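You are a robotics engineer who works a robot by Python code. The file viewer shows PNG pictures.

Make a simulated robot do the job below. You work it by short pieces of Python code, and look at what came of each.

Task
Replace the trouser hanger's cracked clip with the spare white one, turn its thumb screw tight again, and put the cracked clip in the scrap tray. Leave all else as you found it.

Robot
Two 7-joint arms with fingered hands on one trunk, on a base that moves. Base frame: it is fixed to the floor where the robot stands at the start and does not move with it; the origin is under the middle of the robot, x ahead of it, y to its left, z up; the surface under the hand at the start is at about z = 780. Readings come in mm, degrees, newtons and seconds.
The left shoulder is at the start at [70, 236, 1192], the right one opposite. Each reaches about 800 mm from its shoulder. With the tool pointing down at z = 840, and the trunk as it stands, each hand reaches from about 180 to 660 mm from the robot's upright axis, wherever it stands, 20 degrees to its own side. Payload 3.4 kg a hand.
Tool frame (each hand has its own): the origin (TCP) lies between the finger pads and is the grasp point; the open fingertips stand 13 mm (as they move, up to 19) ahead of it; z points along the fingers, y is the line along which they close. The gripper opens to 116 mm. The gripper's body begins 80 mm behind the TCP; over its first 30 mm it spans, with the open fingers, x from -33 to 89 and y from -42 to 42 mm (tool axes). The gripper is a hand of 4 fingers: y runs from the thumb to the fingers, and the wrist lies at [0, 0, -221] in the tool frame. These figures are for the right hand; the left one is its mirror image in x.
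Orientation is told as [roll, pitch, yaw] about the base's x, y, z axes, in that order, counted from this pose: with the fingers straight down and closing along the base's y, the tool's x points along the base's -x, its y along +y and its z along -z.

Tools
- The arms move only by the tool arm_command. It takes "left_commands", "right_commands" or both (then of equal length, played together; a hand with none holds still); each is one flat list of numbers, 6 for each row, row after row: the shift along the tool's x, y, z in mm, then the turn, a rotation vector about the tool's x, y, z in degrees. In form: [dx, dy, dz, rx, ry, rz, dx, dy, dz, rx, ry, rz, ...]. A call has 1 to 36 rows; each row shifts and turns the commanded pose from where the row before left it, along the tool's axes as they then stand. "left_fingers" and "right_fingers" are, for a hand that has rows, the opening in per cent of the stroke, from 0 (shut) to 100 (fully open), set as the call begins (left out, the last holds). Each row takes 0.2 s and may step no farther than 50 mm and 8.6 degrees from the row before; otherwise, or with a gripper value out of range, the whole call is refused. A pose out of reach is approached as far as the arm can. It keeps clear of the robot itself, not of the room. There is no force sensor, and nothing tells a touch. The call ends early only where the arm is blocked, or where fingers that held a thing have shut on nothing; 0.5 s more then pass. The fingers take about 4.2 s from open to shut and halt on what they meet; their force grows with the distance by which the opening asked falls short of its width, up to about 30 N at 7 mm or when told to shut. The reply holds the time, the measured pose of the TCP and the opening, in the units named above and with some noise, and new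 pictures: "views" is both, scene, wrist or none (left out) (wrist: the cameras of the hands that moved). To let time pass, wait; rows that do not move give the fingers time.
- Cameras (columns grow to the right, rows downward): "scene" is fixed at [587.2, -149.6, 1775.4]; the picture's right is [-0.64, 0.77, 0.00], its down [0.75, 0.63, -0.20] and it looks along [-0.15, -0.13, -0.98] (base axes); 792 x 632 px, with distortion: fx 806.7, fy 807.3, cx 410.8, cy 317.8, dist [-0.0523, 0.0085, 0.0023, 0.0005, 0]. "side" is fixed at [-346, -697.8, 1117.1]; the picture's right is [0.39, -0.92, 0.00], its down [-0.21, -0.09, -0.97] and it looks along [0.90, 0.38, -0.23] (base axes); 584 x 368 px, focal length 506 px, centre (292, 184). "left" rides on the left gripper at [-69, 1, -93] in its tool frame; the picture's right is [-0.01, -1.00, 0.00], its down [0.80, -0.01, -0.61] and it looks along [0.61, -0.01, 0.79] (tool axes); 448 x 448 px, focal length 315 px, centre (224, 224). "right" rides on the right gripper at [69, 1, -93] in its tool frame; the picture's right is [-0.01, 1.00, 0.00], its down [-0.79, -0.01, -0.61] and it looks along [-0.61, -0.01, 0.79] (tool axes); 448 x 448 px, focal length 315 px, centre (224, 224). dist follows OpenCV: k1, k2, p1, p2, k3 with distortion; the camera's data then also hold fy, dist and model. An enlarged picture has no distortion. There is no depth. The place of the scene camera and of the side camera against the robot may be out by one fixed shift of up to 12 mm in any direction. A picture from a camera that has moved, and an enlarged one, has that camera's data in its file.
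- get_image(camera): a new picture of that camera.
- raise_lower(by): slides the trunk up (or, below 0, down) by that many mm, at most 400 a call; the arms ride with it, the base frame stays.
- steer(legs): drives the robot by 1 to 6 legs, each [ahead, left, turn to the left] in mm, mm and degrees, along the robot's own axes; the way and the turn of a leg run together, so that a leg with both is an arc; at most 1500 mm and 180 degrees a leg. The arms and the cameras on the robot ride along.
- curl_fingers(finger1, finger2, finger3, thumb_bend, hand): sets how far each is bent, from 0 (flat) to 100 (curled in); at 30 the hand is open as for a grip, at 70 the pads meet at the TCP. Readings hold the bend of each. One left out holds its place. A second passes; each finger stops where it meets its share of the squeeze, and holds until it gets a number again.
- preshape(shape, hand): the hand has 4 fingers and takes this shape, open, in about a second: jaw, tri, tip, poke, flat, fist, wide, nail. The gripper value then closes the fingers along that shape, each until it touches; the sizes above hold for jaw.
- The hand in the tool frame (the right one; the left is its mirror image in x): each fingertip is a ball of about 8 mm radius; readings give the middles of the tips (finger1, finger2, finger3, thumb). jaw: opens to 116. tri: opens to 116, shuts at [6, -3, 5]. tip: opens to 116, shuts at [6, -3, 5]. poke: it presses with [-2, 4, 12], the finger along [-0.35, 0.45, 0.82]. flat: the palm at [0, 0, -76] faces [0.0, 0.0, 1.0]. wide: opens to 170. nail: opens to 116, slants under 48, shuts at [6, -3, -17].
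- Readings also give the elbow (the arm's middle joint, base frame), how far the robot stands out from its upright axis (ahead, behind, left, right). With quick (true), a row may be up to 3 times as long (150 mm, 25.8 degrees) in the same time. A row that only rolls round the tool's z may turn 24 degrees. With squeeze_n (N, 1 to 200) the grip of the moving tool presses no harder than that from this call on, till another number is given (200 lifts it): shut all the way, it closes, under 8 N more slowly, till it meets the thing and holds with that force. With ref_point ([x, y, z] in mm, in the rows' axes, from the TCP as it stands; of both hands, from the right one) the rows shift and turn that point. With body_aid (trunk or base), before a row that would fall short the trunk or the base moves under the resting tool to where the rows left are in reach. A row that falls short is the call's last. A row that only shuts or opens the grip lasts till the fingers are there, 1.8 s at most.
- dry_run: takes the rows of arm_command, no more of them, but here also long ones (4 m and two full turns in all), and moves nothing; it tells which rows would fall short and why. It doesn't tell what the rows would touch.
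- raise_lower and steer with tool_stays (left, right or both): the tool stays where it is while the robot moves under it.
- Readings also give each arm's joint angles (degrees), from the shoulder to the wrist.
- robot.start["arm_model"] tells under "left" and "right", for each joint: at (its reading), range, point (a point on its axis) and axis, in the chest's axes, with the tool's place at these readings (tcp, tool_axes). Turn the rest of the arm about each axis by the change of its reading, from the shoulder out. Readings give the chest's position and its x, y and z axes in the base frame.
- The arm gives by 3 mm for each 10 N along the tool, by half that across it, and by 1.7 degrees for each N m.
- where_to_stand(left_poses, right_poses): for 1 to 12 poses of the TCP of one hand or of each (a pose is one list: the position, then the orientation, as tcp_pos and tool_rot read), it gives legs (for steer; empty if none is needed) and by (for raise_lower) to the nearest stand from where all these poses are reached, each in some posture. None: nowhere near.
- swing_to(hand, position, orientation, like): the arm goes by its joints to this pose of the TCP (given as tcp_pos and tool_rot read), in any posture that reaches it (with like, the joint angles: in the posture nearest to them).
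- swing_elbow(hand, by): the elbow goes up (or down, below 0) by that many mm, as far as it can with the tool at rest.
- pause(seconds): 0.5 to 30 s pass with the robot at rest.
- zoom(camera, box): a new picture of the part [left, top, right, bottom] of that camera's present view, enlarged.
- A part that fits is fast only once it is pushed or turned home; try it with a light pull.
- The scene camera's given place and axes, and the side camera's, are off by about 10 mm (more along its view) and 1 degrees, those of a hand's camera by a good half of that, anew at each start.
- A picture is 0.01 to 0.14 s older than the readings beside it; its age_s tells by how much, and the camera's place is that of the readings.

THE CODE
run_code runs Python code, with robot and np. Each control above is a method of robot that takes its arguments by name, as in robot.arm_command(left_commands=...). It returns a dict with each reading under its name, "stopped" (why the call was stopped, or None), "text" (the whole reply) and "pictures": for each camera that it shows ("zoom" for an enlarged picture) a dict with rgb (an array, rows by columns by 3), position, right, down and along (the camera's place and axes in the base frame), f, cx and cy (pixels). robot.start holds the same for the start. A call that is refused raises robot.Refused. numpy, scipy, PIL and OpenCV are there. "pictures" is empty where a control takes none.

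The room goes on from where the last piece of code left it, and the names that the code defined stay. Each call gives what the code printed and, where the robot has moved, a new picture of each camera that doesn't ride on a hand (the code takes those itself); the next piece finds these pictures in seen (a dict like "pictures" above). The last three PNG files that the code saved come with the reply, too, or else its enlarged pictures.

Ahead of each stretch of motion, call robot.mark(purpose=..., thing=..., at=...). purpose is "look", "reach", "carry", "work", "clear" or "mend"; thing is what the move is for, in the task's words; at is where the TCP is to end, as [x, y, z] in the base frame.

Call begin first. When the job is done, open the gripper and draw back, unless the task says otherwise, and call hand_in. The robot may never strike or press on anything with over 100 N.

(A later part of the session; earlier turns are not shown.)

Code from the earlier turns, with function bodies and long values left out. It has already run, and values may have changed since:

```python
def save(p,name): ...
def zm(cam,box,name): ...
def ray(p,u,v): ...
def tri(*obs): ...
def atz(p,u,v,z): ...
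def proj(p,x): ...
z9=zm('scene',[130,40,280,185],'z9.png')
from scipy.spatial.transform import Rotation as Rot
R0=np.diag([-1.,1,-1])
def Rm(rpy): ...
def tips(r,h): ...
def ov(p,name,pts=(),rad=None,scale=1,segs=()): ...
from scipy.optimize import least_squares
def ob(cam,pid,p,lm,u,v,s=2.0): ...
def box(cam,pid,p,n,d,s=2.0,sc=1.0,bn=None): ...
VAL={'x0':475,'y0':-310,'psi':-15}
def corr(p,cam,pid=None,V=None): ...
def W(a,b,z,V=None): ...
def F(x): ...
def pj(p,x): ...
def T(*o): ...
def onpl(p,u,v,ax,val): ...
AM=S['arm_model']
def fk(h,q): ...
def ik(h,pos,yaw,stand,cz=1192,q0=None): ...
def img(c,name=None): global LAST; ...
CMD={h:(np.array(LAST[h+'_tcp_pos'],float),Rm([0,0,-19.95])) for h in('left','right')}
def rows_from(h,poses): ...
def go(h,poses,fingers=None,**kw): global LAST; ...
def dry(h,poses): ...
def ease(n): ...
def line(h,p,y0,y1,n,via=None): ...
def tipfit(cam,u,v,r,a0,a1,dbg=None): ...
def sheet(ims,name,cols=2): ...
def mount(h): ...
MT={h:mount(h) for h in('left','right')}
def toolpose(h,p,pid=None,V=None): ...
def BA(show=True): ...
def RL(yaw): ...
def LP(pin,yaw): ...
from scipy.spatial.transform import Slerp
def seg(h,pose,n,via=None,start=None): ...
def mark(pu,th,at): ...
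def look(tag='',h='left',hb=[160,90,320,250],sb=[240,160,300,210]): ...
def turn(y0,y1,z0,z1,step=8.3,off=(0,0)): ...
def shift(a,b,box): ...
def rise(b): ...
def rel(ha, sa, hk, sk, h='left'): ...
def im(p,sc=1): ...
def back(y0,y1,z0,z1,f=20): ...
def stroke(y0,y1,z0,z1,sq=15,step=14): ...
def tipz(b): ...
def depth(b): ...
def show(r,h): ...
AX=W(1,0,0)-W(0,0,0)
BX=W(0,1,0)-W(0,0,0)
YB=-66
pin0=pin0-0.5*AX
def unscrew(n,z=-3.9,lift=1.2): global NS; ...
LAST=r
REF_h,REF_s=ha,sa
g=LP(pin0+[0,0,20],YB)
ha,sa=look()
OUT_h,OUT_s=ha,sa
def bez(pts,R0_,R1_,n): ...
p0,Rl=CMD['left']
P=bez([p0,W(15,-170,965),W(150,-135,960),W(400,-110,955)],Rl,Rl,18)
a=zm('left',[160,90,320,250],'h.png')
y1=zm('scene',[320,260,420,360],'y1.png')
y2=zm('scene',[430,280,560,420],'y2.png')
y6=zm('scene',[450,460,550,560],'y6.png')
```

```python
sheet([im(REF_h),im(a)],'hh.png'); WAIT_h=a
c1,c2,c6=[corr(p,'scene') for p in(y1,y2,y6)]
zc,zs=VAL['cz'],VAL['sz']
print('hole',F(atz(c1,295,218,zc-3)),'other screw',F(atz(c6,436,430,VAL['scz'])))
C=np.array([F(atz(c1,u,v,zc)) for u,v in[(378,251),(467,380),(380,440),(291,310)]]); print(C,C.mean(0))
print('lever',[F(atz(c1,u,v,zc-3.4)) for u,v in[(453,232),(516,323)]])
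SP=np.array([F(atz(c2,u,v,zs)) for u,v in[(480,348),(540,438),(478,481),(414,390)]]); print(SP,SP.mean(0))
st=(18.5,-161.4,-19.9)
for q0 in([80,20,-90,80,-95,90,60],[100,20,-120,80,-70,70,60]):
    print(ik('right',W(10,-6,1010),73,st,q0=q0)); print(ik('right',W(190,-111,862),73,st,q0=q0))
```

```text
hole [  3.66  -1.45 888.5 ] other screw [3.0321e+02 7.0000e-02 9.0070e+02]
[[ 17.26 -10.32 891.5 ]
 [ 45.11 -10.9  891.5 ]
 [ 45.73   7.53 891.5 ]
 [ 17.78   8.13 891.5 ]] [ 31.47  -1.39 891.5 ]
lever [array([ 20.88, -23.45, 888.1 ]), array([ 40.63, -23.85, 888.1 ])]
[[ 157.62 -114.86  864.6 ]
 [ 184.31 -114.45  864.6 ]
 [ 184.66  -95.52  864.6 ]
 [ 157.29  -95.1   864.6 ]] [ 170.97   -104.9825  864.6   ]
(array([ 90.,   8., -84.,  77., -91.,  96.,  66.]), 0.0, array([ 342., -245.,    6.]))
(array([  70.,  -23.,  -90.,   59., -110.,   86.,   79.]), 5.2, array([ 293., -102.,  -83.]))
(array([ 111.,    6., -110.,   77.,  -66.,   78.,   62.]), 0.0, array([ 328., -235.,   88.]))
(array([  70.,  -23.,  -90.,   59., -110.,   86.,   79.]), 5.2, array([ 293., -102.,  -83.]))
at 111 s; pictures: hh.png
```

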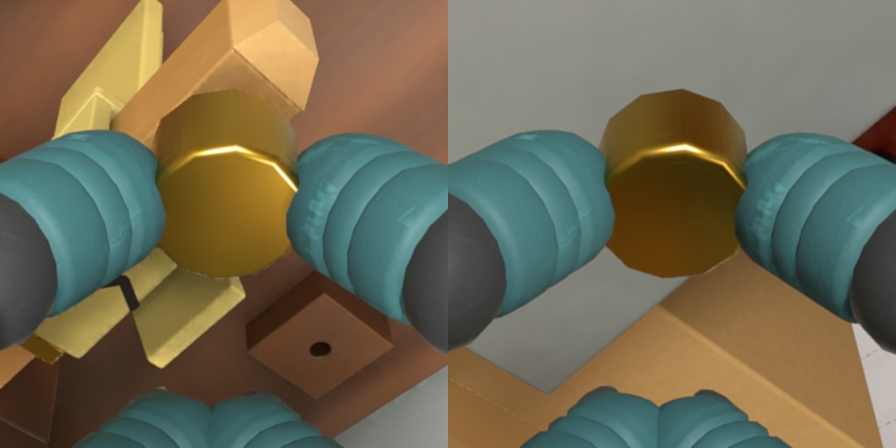

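```python
PINR=np.array([19,0,4.2])
RR=Rot.from_rotvec(AX*-7,degrees=True).as_matrix()@Rm([0,0,73])@Rot.from_euler('y',-35,degrees=True).as_matrix()
def RP(pin,R=None):
    R=RR if R is None else R; return (np.array(pin,float)-R@PINR,R)
def rpy(R): return [float(round(v,2)) for v in Rot.from_matrix(R@R0.T).as_euler('xyz',degrees=True)]
def ik2(h,pose,q0,cz=1192):
    Rz=Rot.from_euler('z',st[2],degrees=True).as_matrix()
    p=Rz.T@(pose[0]-[st[0],st[1],cz]); Rt=Rz.T@pose[1]; lo,hi=np.array(AM[h]['range']).T; q0=np.array(q0,float)
    def f(q):
        x,R,_=fk(h,q); return np.r_[x-p,300*Rot.from_matrix(R@Rt.T).as_rotvec(),0.01*(q-q0)]
    r=least_squares(f,q0,bounds=(lo,hi)); return r.x.round(0),float(round(np.linalg.norm(r.fun[:6]),1)),F(Rz@fk(h,r.x)[2]+[st[0],st[1],cz])
g=RP(W(31.1,-6.9,884.3))
for x in[(19,21,4.2),(19,-21,4.2),(-19,0,3.5),(-19,29,4.2),(69,0,-93),(0,0,-221)]: print(x,F(g[0]+g[1]@np.array(x)))
q0=[85,25,-90,90,-90,70,60]
pre=RP(W(-80,-20,995))
for n,p in[('pre',pre),('clip',g),('spare',RP(W(171,-110.5,857.4))),('tray',RP([408,-632,845]))]: print(n,ik2('right',p,q0))
print(rpy(RR))
```

```text
(19, 21, 4.2) [ 31.1  -27.74 881.74]
(19, -21, 4.2) [ 31.1   13.94 886.86]
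(-19, 0, 3.5) [ 61.83  -9.63 906.5 ]
(-19, 29, 4.2) [ 62.22 -38.35 902.4 ]
(69, 0, -93) [-65.61 -13.09 934.87]
(0, 0, -221) [ -82.51  -30.69 1078.22]
pre (array([ 81.,  49., -80., 108., -79.,  62.,  50.]), 0.0, array([-427.37, -238.71, 1167.25]))
clip (array([ 73.,  27., -89.,  93., -93.,  50.,  57.]), 0.0, array([-340.92, -188.16, 1117.9 ]))
spare (array([  67.,    6.,  -93.,   94., -118.,   51.,   87.]), 0.0, array([-243.18, -176.39, 1083.35]))
tray (array([ 62.,  59., -77.,  71., -63.,  67.,  -6.]), 0.0, array([-457.1 , -290.56, 1121.75]))
[-8.52, -34.7, 77.88]
at 111 s; pictures: none, as the robot has not moved
```

```python
mark('reach','cracked clip',pre[0])
try:
    r=robot.swing_to(hand='right',position=[float(v) for v in pre[0]],orientation=rpy(RR),like=[81,49,-80,108,-79,62,50]); LAST=r
    CMD['right']=pre; print(r['text']); show(r,'right'); show(r,'left')
    r3=img('right','pr.png')
except robot.Refused as e: print('refused',e)
```

```text
time: 113.5
left_tcp_pos: [491.0, 105.5, 951.8]
left_tool_rot: [-0.2, 8.1, -66.2]
left_opening: 10.9
left_shape: tri
left_bend: [67.0, 71.0, 71.0, 64.0]
left_fingertips: [[-19.5, 12.9, 4.2], [18.8, 5.1, 3.8], [19.0, -4.7, 3.9], [-19.5, -14.6, 2.4]]
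left_joint angles: [74.8, 91.1, -78.9, 120.0, -94.2, 93.9, -107.3]
left_elbow: [282.3, 286.8, 1193.9]
right_tcp_pos: [439.9, -367.5, 1009.2]
right_tool_rot: [-8.6, -34.7, 77.8]
right_opening: 115.8
right_shape: tri
right_bend: [30.0, 30.0, 30.0, 30.0]
right_fingertips: [[18.4, 65.6, 4.7], [-19.2, 65.9, 5.1], [-19.7, -65.7, 4.9], [18.8, -66.2, 5.5]]
right_joint angles: [79.0, 49.0, -77.9, 109.1, -80.5, 63.3, 51.2]
right_elbow: [121.2, -652.4, 1163.5]
trunk travel left (down, up): [-698.0, 242.0]
robot x, y, heading: [18.5, -161.4, -19.6]
stands out: [545.0, 263.0, 573.0, 491.0]
chest position: [22.0, -161.9, 1193.9]
chest axes: [[0.9401, -0.3409, -0.0022], [0.3409, 0.9401, -0.0006], [0.0022, -0.0002, 1.0]]
right t 113.5 stop None F [ -65.84  -20.45 1009.2 ] cmd-meas [-1.5 -0.6  0. ] rot [-8.6, -34.7, 77.8] open 115.8 tips y [65.6, 65.9, -65.7, -66.2]
left t 113.5 stop None F [ 401.42 -109.97  951.8 ] cmd-meas [-0.4 -1.3  3.2] rot [-0.2, 8.1, -66.2] open 10.9 tips y [12.9, 5.1, -4.7, -14.6]
at 113 s; pictures: scene, side, pr.png
```

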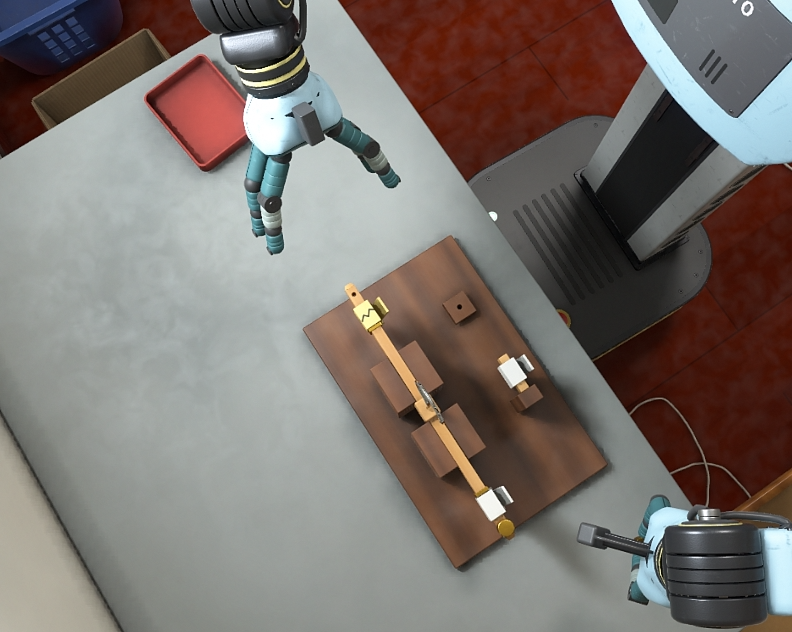

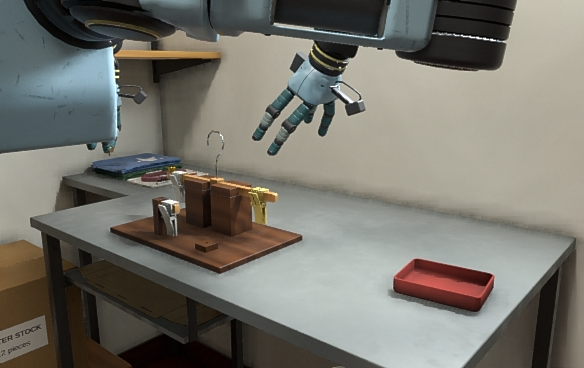

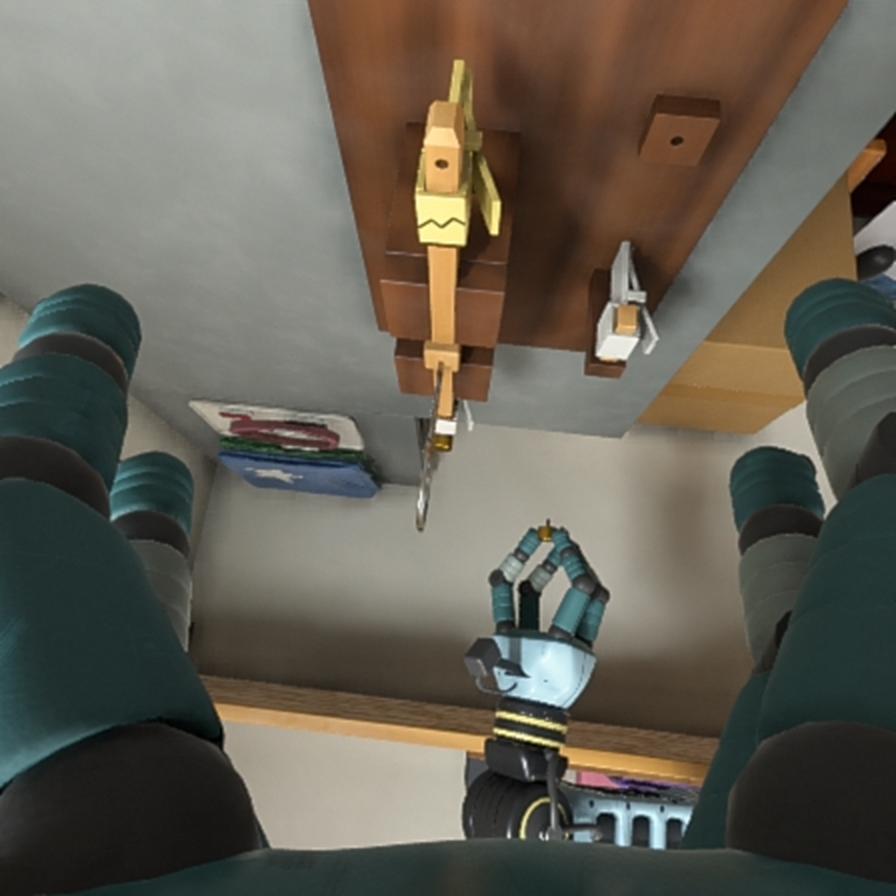

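```python
r4=zm('right',[190,20,370,200],'r4.png'); rscrew=zm('right',[240,240,315,315],'rs.png')
g=RP(W(31.1,-6.9,884.3+24))
mark('reach','cracked clip',g[0])
r=go('right',seg('right',g,12,via=g[0]-25*AX+[0,0,45]),fingers=36)
r5=img('right','pr.png'); ha,sa=look(h='right',hb=[130,50,330,250]); r6,s6=ha,sa
```

```text
right t 117.1 stop None F [ 43.99  -9.09 922.3 ] cmd-meas [0.5 0.1 0.2] rot [-8.5, -34.7, 77.6] open 41.1 tips y [29.2, 28.3, -28.8, -28.4]
at 117 s; pictures: scene, side, pr.png, h.png, s.png
```

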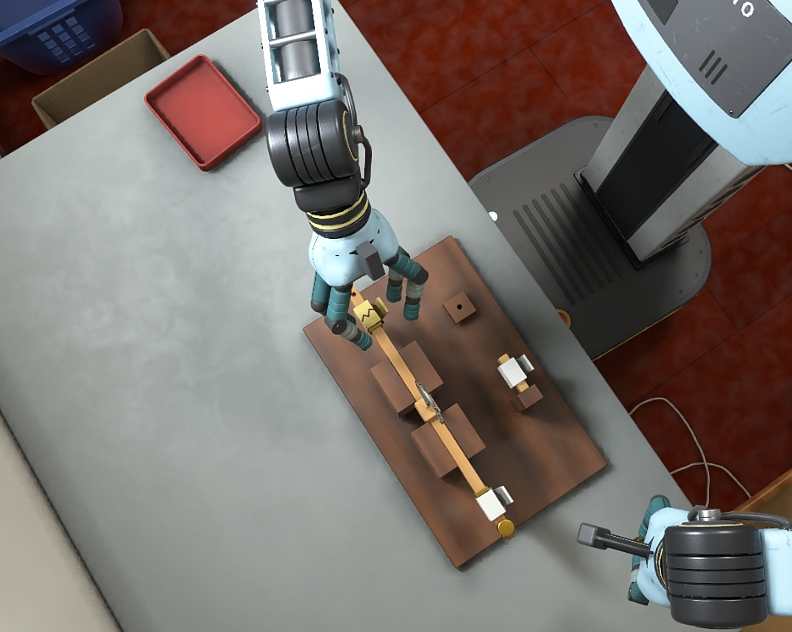

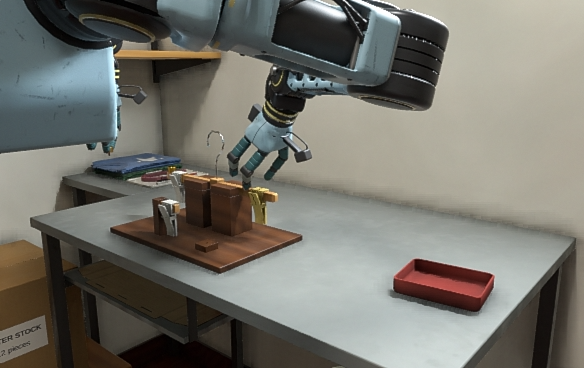

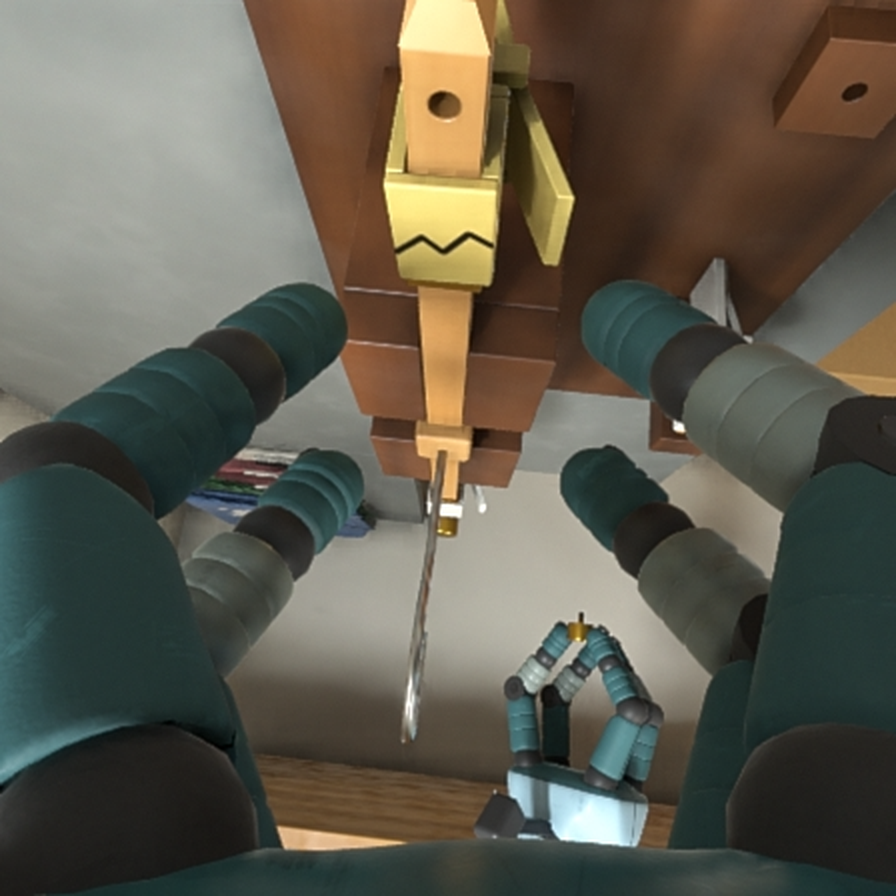

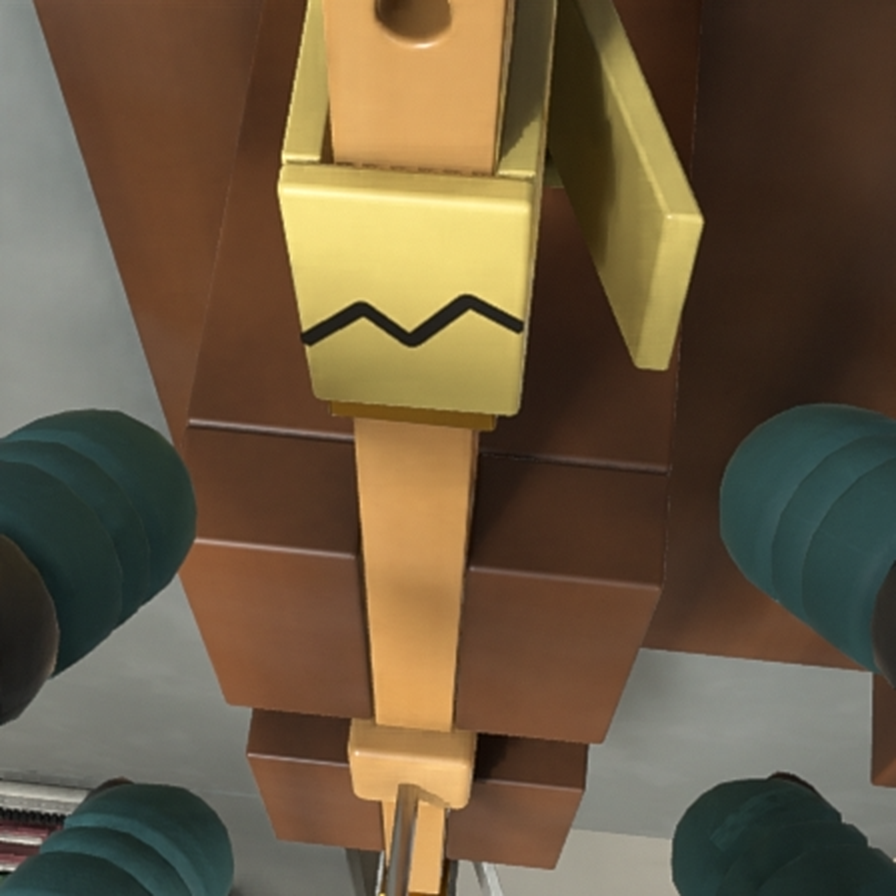

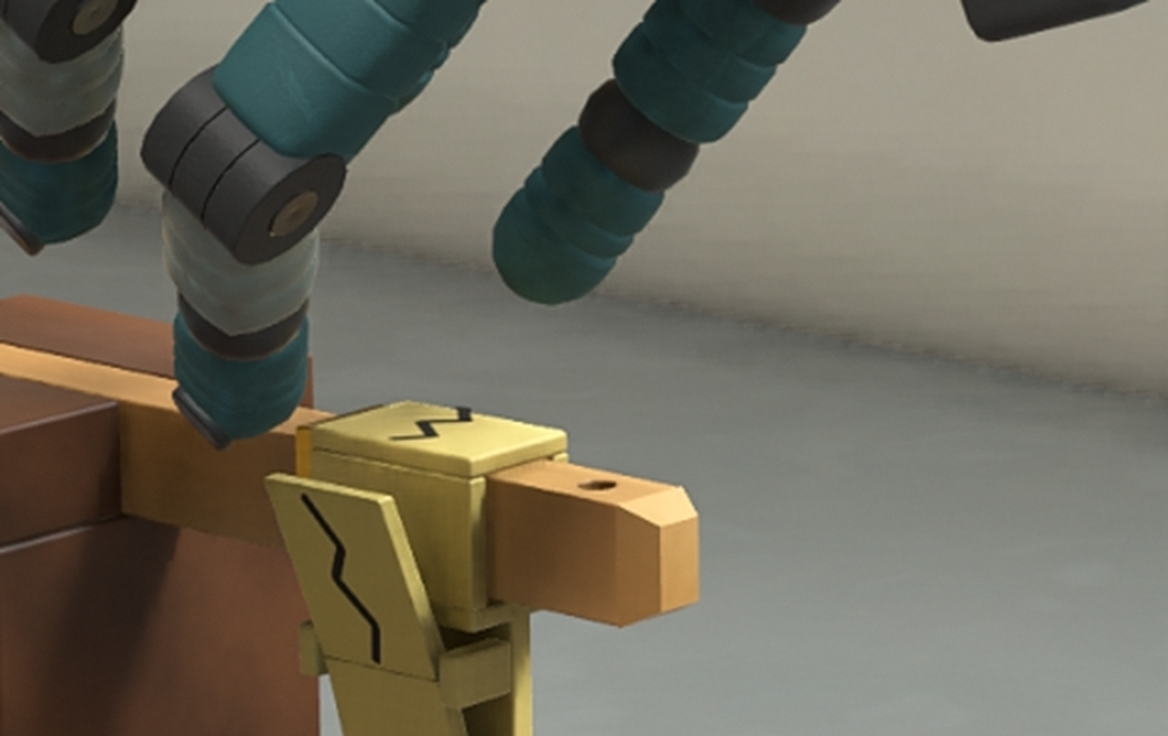

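```python
TFR=[tipfit('right',315,163,23,125,260),tipfit('right',301,243,20,140,250),tipfit('right',161,244,20,-60,45),tipfit('right',150,164,23,-80,50)]
print([t[0] for t in TFR]); sheet([t[1] for t in TFR],'tf.png'); print(LAST['right_fingertips'])
for x,t in zip([(19,28.9,4.2),(-19,28.6,4.2),(-19,-28.8,4.2),(19,-28.6,4.2)],TFR): ob('right',None,MT['right'],np.array(x,float),t[0][0]-.5,t[0][1]-.5,1.2)
def o2(cam,pid,p,lm,u,v,s=1): ob(cam,pid,p,lm,u/2-.5,v/2-.5,s)
O=('oa','ob','oz');H2=('h2a','h2b','hz')
ob('scene',None,y1,O,295,218);o2('side',None,s6,O,596,485,.7);o2('right','r1',r3,O,441,163,.6);o2('right','r2',r5,O,444,104,.6);o2('left','l4',OUT_h,O,441,134)
ob('scene',None,y2,H2,235,122);o2('right','r1',r3,H2,676,141,.6);o2('right','r2',r5,H2,854,92,.6);o2('left','l4',OUT_h,H2,633,619)
box('scene',None,y1,'d',dict(zip(['00','10','11','01'],[(378,251),(467,380),(380,440),(291,310)])),3)
box('right','r2',r6,'d',{'00':(531,209),'01':(279,188),'10':(519,415),'11':(315,401)},3,2)
box('side',None,s6,'d',{'00':(470,456),'01':(567,433),'11':(409,401),'10':(313,426)},2,2)
o2('side',None,s6,['right',r5,'r2',(19,-28.6,4.2)],552,244,1.3);o2('side',None,s6,['right',r5,'r2',(19,28.9,4.2)],241,376,1.3)
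BA(False); print({k:round(VAL[k],2) for k in VAL if k[0] in 'od' or k.startswith('right') or k.startswith('h2')})
tp,tR=toolpose('right',r5,'r2'); print('pinch',F(tp+tR@PINR),'cmd',F(CMD['right'][0]+RR@PINR))
```

```text
[(np.float64(313.16), np.float64(162.87), np.float64(14.94), np.float64(0.57)), (np.float64(298.13), np.float64(242.32), np.float64(18.03), np.float64(0.72)), (np.float64(162.74), np.float64(244.01), np.float64(16.76), np.float64(1.74)), (np.float64(151.35), np.float64(164.11), np.float64(14.76), np.float64(6.02))]
[[19.1, 29.2, 4.3], [-19.3, 28.3, 4.7], [-19.3, -28.8, 5.3], [18.9, -28.4, 5.1]]
x0=478.75 y0=-310.67 psi=-17.03 scz=900.52 cz=891.46 sz=864.40
rms 0.5475074035786048
{'right0': np.float64(-4.05), 'right1': np.float64(1.21), 'right2': np.float64(-3.26), 'right3': np.float64(-0.27), 'right4': np.float64(0.55), 'right5': np.float64(0.09), 'oa': np.float64(3.76), 'ob': np.float64(-1.61), 'oz': np.float64(888.33), 'h2a': np.float64(68.94), 'h2b': np.float64(-105.37), 'da0': np.float64(17.49), 'db0': np.float64(-10.66), 'dz': np.float64(891.36), 'da1': np.float64(45.3), 'db1': np.float64(7.68)}
pinch [ 32.    -7.18 908.19] cmd [ 31.23  -6.99 908.3 ]
at 117 s; pictures: tf.png
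```

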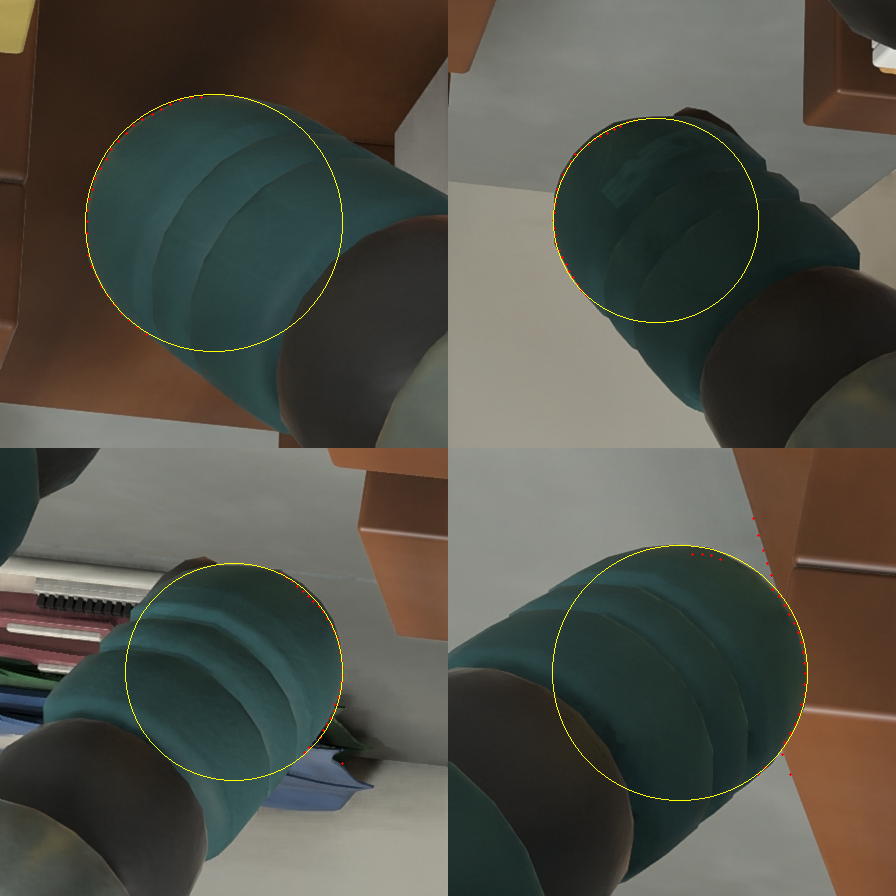

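```python
g=RP(W(30.5,-6.8,884.2))
mark('reach','cracked clip',g[0])
r=go('right',seg('right',g,4))
r=go('right',[g],fingers=0,squeeze_n=12)
HB=[130,50,330,250]
ha,sa=look(h='right',hb=HB)
```

```text
right t 118.4 stop None F [ 43.26  -6.51 899.6 ] cmd-meas [-1.8  1.  -1.2] rot [-8.6, -34.6, 77.7] open 41.1 tips y [29.2, 28.3, -28.8, -28.4]
right t 121.2 stop None F [ 43.38  -6.13 899.3 ] cmd-meas [-2.2  1.  -0.9] rot [-8.6, -34.6, 77.7] open 13.6 tips y [15.8, 5.6, -5.8, -17.0]
at 121 s; pictures: scene, side, h.png, s.png
```

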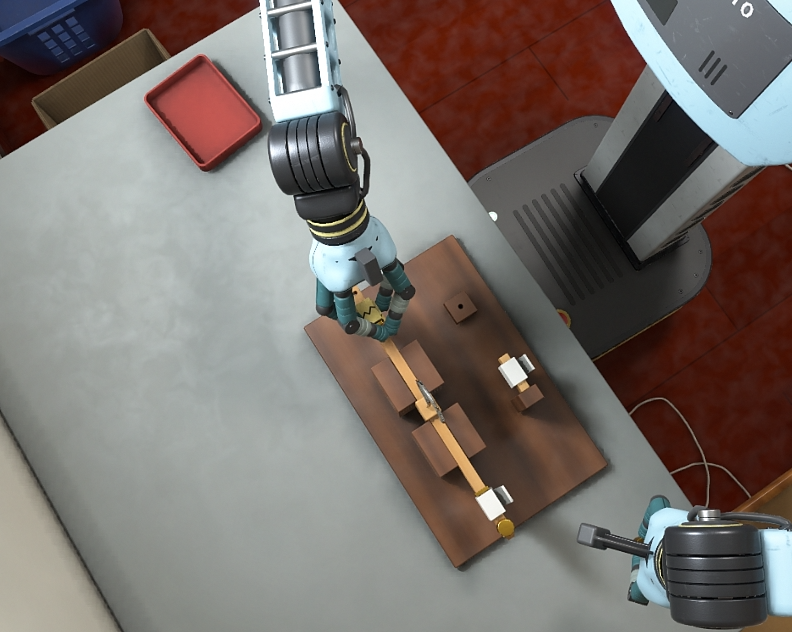

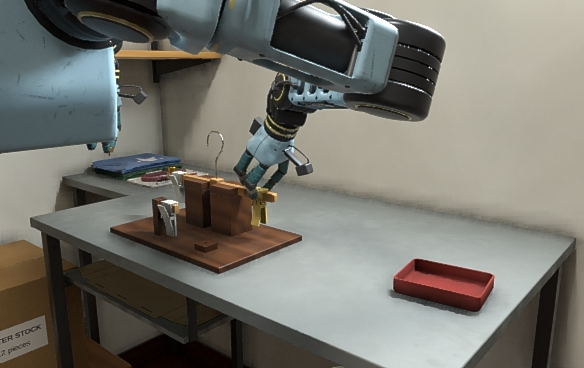

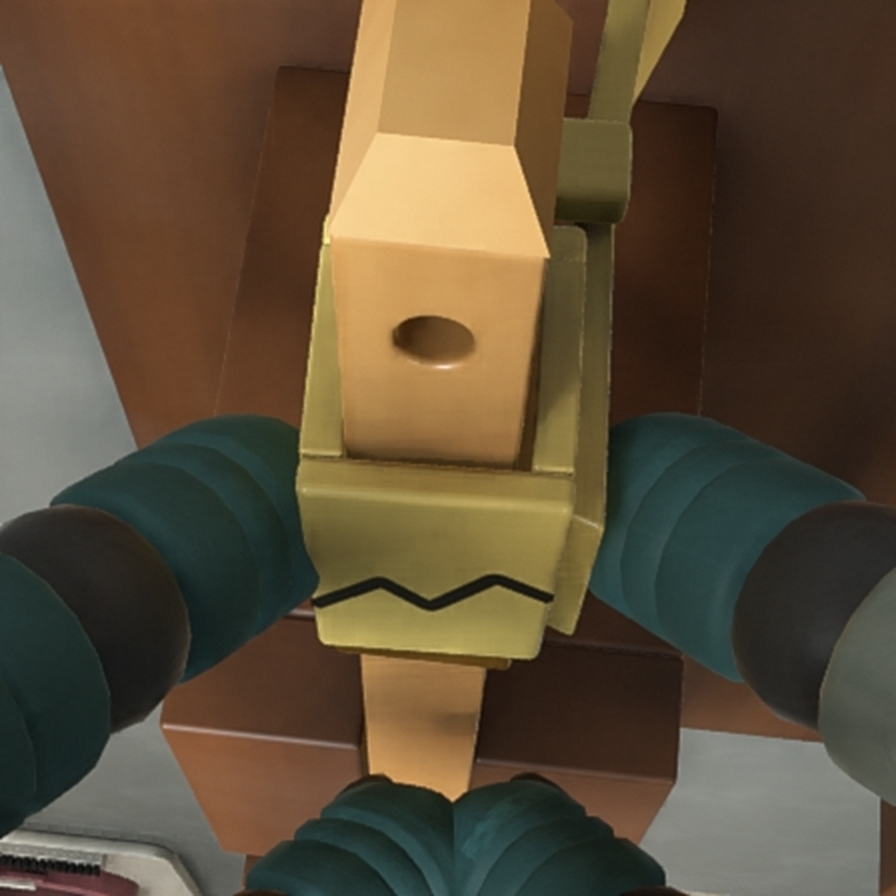

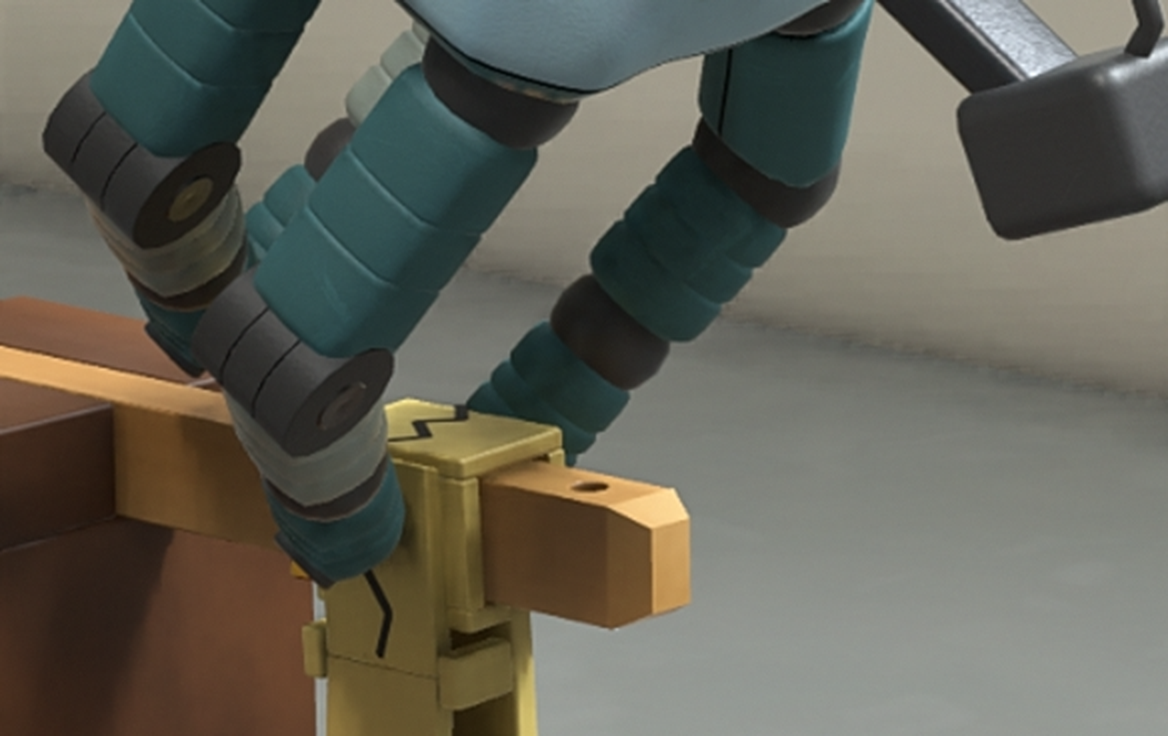

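```python
G0h,G0s=ha,sa
P=[RP(W(29.5,-5.6,884.0)),RP(W(25,-5.4,884.0)),RP(W(18,-5.5,884.0)),RP(W(13,-5.5,884.0))]
mark('work','cracked clip',P[-1][0])
r=go('right',P)
ha,sa=look(h='right',hb=HB); print(tipz(G0s),tipz(sa))
```

```text
right t 122.7 stop None F [ 27.41  -7.72 897.3 ] cmd-meas [ 0.1 -1.3  0.9] rot [-8.6, -34.7, 77.6] open 14.2 tips y [19.4, 6.0, -6.3, -18.5]
[-5.01 -0.11] [-4.76 -0.65]
at 123 s; pictures: scene, side, h.png, s.png
```

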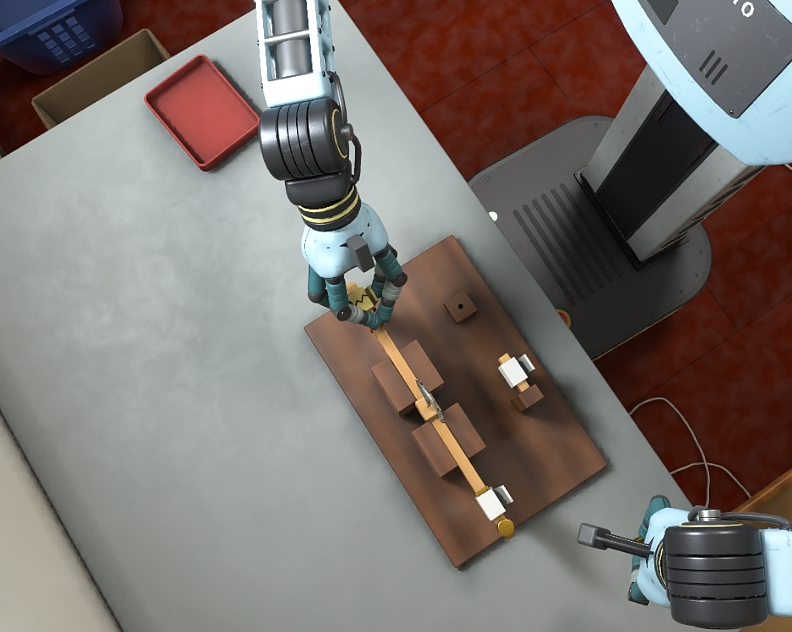

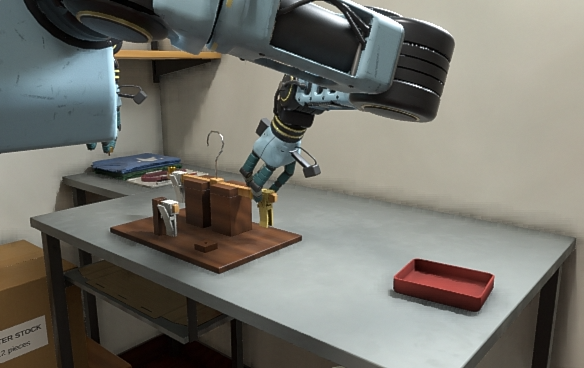

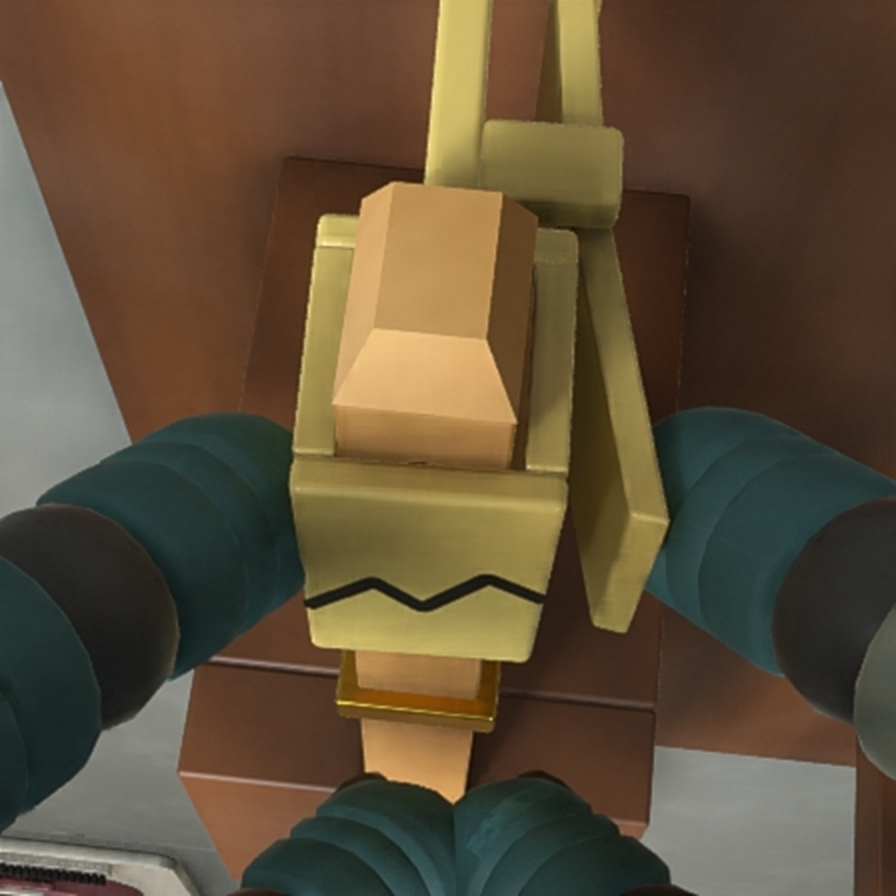

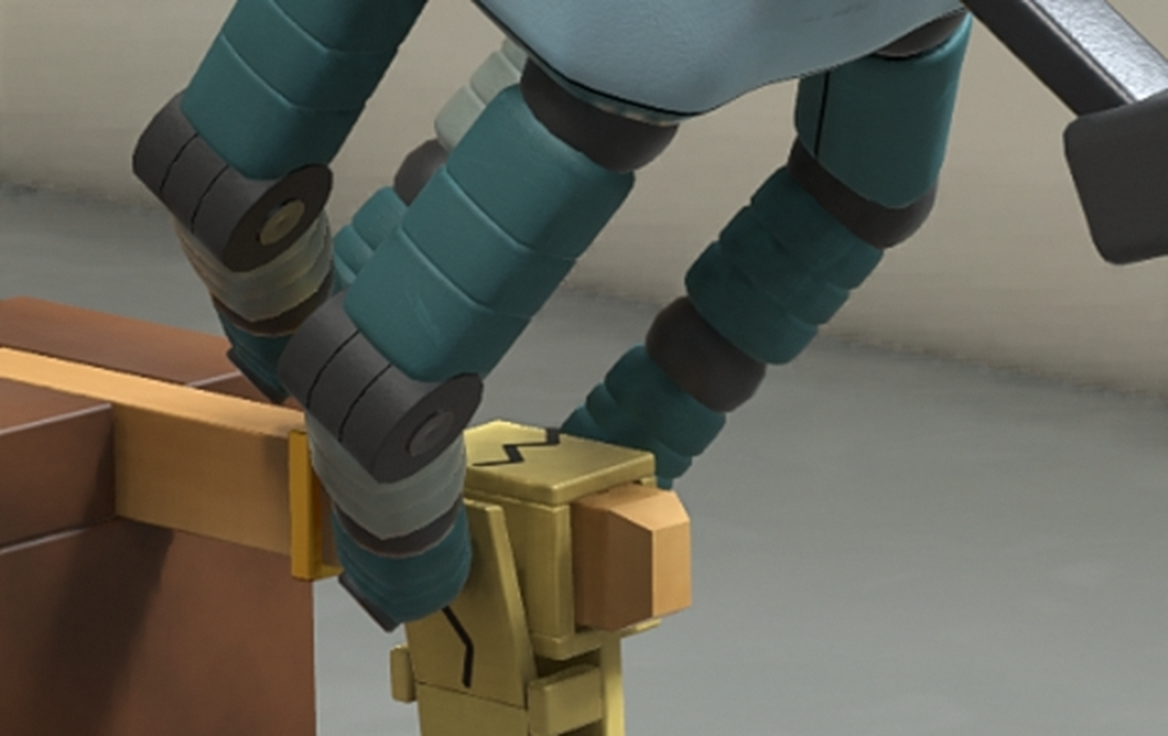

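```python
cz9=corr(z9,'scene'); rim=np.array([atz(cz9,u,v,806) for u,v in[(385,60),(645,355),(385,555),(128,255)]]); TC=rim.mean(0); print(TC,F(TC))
TA=np.array([np.cos(np.radians(80.4)),np.sin(np.radians(80.4)),0])
RT=Rot.from_euler('z',7.4,degrees=True).as_matrix()@Rot.from_rotvec(BX*-52,degrees=True).as_matrix()@RR
pt=np.array([TC[0],TC[1],831])+11*TA
foot=RR.T@np.array([0,0,-61.5]); print('foot',F(pt+RT@foot),'idle',F(pt+RT@np.array([-38,0,0])),'tool z',RT[:,2])
P=[RP(W(a_,-5.3,884.6)) for a_ in(9,1,-9,-20,-32,-47)]
P+=[RP(p,R) for p,R in bez([W(-47,-5.3,884.6),W(-200,0,900),pt+[0,0,75],pt],RR,RT,13)]
rw=np.array(rows_from('right',P)).reshape(-1,6); print(np.linalg.norm(rw[:,:3],axis=1).round(0),np.linalg.norm(rw[:,3:],axis=1).max())
print([F(p+R@(PINR+foot)).round(0).tolist() for p,R in P[5:]])
dry('right',P)
```

```text
[ 408.025 -630.95   806.   ] [-326.95   26.19  806.  ]
foot [-364.09   31.03  793.14] idle [-280.47   17.45  819.79] tool z [ 0.05030246 -0.30018364 -0.95255417]
[ 4.  8. 10. 11. 12. 15. 18. 36. 34. 32. 29. 27. 24. 22. 19. 17. 17. 18.
 10.] 4.3739601747158146
[[-47.0, -5.0, 823.0], [-68.0, -4.0, 825.0], [-109.0, -2.0, 829.0], [-149.0, 1.0, 832.0], [-186.0, 5.0, 835.0], [-220.0, 8.0, 836.0], [-251.0, 12.0, 837.0], [-279.0, 16.0, 836.0], [-304.0, 20.0, 833.0], [-325.0, 24.0, 829.0], [-342.0, 27.0, 822.0], [-354.0, 29.0, 812.0], [-362.0, 31.0, 800.0], [-364.0, 31.0, 793.0]]
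every row is in reach
right fingertips at the last pose, as now bent (base frame): [[390.0, -619.0, 830.0], [407.0, -584.0, 819.0], [419.0, -585.0, 819.0], [428.0, -621.0, 832.0]]
at 123 s; pictures: scene, side
```

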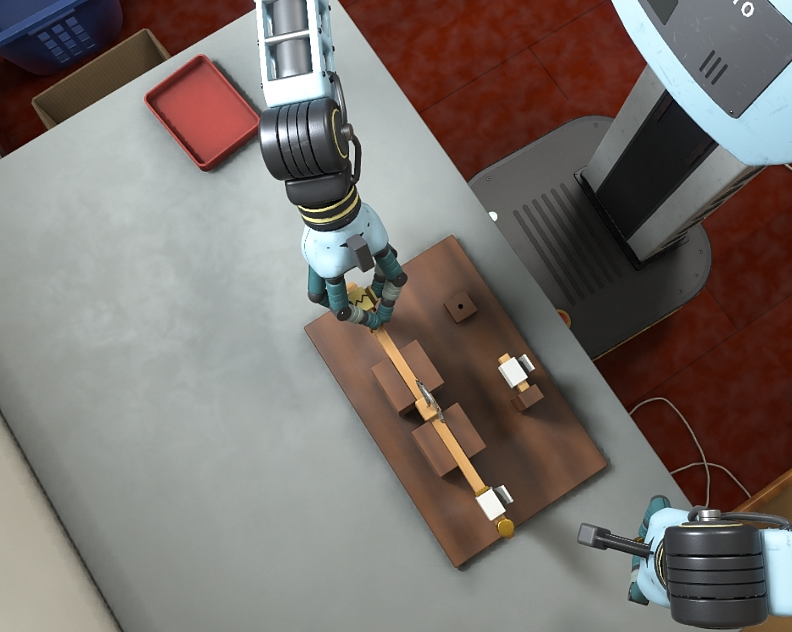

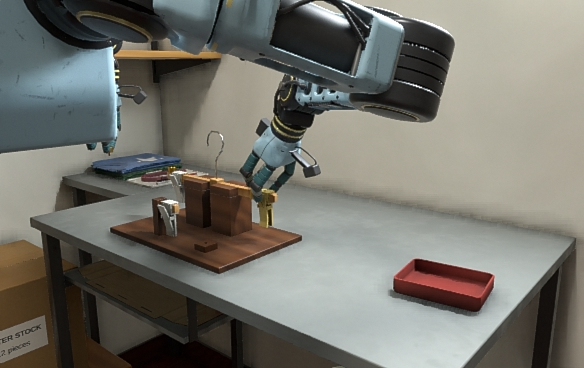

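```python
mark('carry','cracked clip',P[-1][0])
r=go('right',P)
a=img('right','pr.png'); b=zm('side',[385,220,505,320],'s.png'); ov(b,'s.png',scale=2)
y2=zm('scene',[430,280,560,420],'y2.png')
```

```text
right t 127.6 stop None F [-297.18   20.08  828.3 ] cmd-meas [ 0.5 -0.1  1.1] rot [-4.3, 17.2, 84.4] open 11.9 tips y [19.5, 6.0, -6.3, -18.5]
at 128 s; pictures: scene, side, pr.png, s.png, y2.png
```

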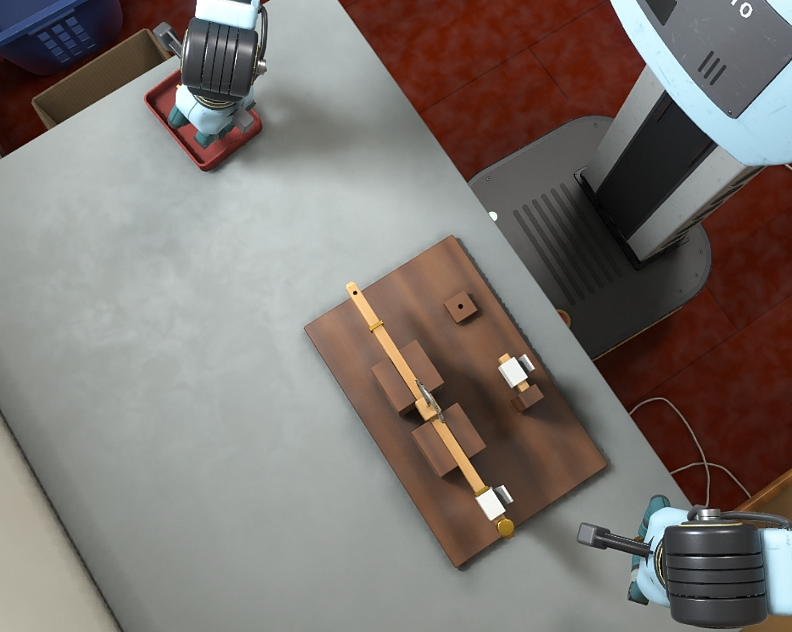

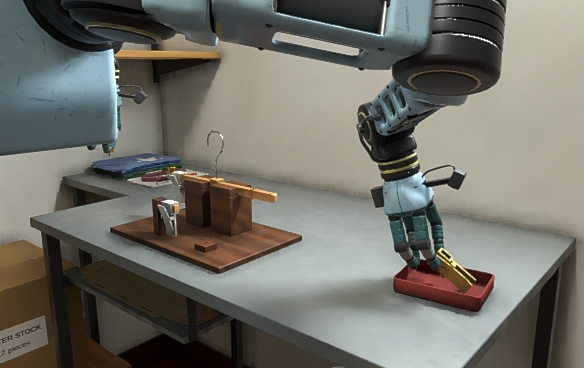

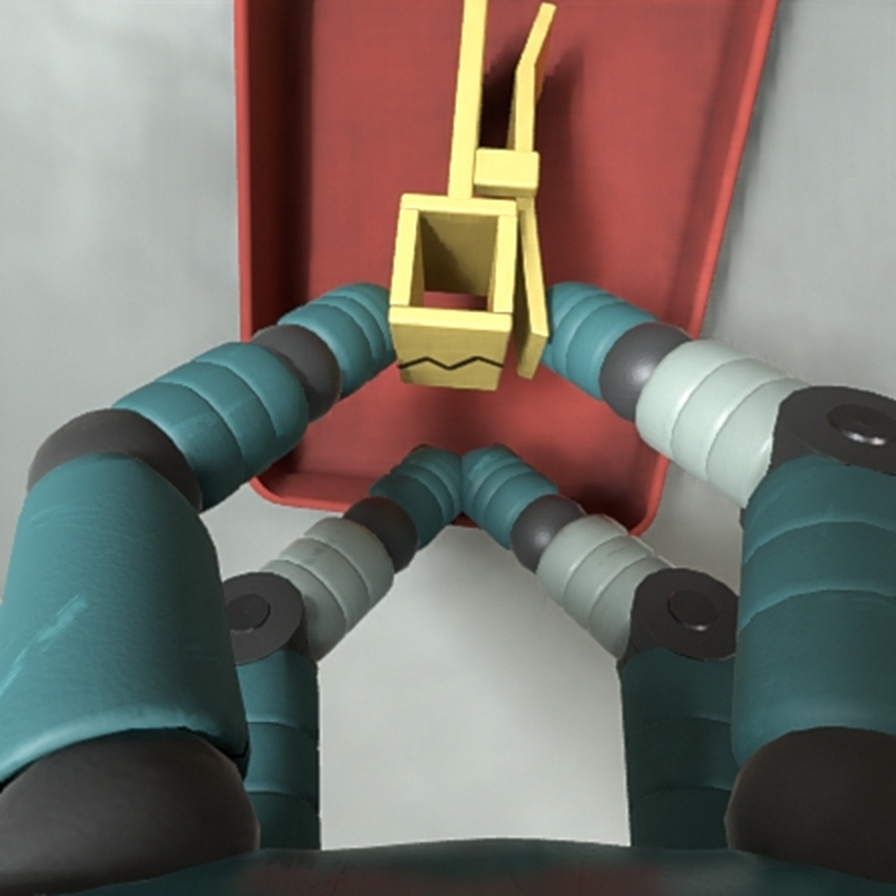

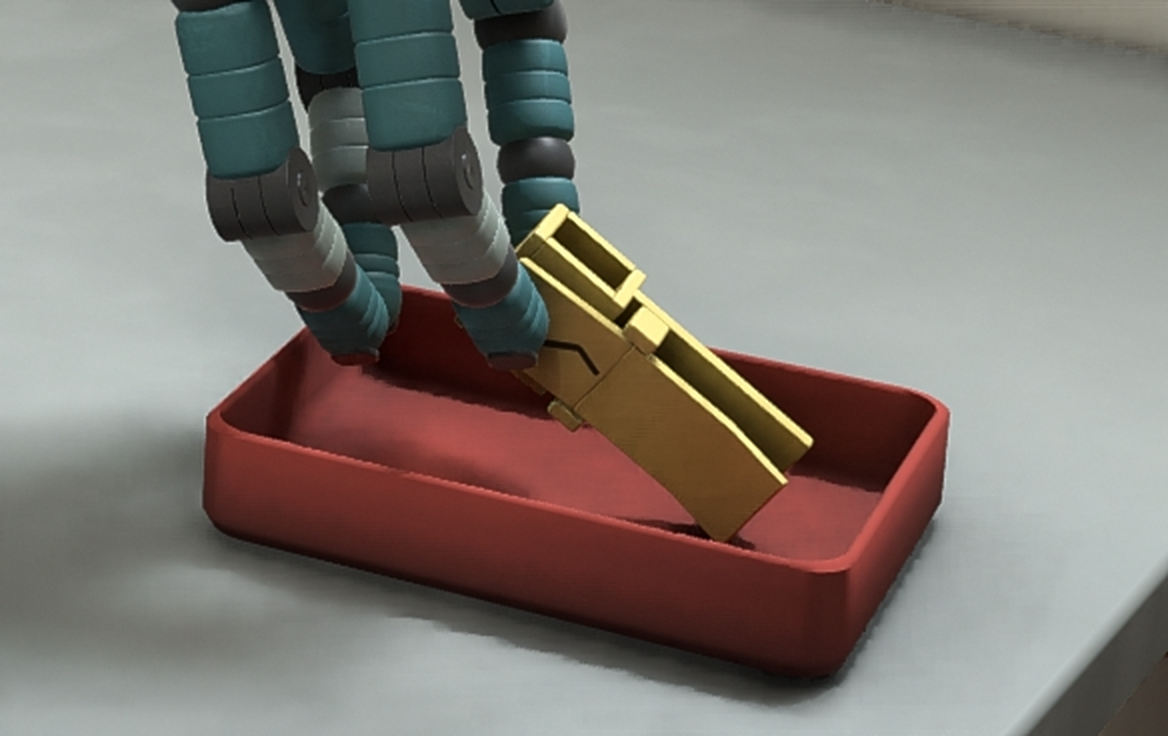

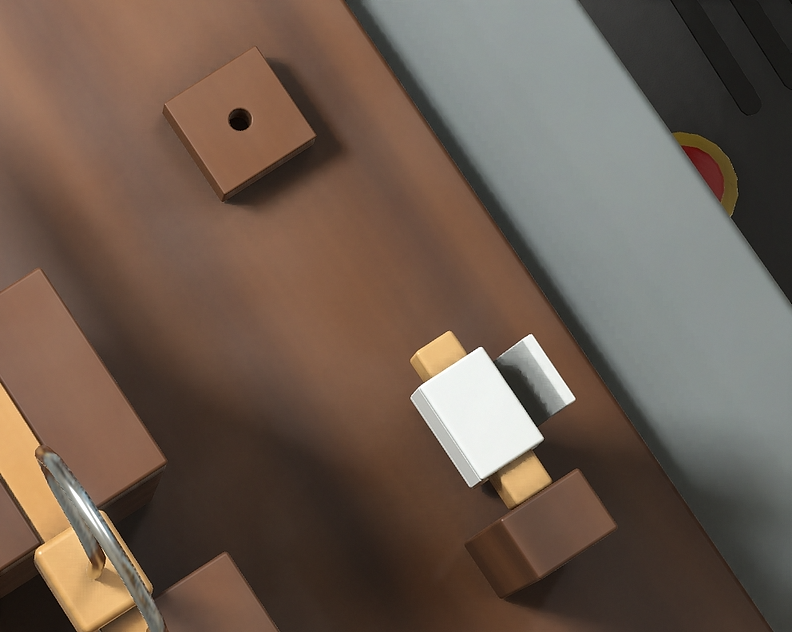

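```python
c2=corr(y2,'scene'); SP=np.array([F(atz(c2,u,v,VAL['sz'])) for u,v in[(484,346),(544,436),(482,479),(418,388)]]).mean(0); print(SP)
mark('clear','cracked clip',CMD['right'][0])
r=go('right',[CMD['right']],fingers=41)
gs=W(SP[0]-.3,SP[1]-3.0,SP[2]-6.8)
P=[RP(p,R) for p,R in bez([pt,pt+[0,0,150],W(-60,-130,990),gs-30*AX+[0,0,85],gs+[0,0,24]],RT,RR,19)]
rw=np.array(rows_from('right',P)).reshape(-1,6); print(np.linalg.norm(rw[:,:3],axis=1).round(0)); print([F(p+R@PINR).round(0).tolist() for p,R in P])
t=robot.dry_run(right_commands=rows_from('right',P))['text']; print(t)
if t.startswith('every') and np.linalg.norm(rw[:,:3],axis=1).max()<50:
    mark('reach','spare white clip',P[-1][0])
    r=go('right',P)
    r7=img('right','pr.png'); SB2=[140,172,205,232]; ha,sa=look(h='right',hb=HB,sb=SB2)
```

```text
[ 171.31 -106.17  864.4 ]
right t 128.9 stop None F [-297.08   19.74  827.8 ] cmd-meas [ 0.8 -0.3  1.6] rot [-4.3, 17.2, 84.4] open 48.3 tips y [33.7, 31.9, -31.6, -32.3]
[17. 31. 31. 33. 35. 37. 39. 40. 40. 40. 39. 37. 35. 32. 29. 25. 21. 17.
  7.]
[[-315.0, 24.0, 847.0], [-306.0, 19.0, 875.0], [-290.0, 10.0, 899.0], [-267.0, -1.0, 918.0], [-239.0, -15.0, 933.0], [-206.0, -29.0, 945.0], [-171.0, -43.0, 953.0], [-133.0, -57.0, 957.0], [-95.0, -69.0, 959.0], [-56.0, -80.0, 959.0], [-18.0, -90.0, 955.0], [19.0, -97.0, 950.0], [53.0, -103.0, 943.0], [85.0, -107.0, 935.0], [113.0, -109.0, 925.0], [136.0, -110.0, 913.0], [154.0, -110.0, 901.0], [167.0, -109.0, 888.0], [171.0, -109.0, 882.0]]
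every row is in reach
right fingertips at the last pose, as now bent (base frame): [[393.0, -106.0, 878.0], [401.0, -75.0, 899.0], [462.0, -94.0, 907.0], [455.0, -124.0, 885.0]]
right t 133.2 stop None F [ 183.52 -111.3   895.4 ] cmd-meas [0.5 0.5 0.4] rot [-8.7, -34.8, 77.9] open 47.7 tips y [32.7, 31.9, -31.6, -32.3]
at 133 s; pictures: scene, side, pr.png, h.png, s.png
```

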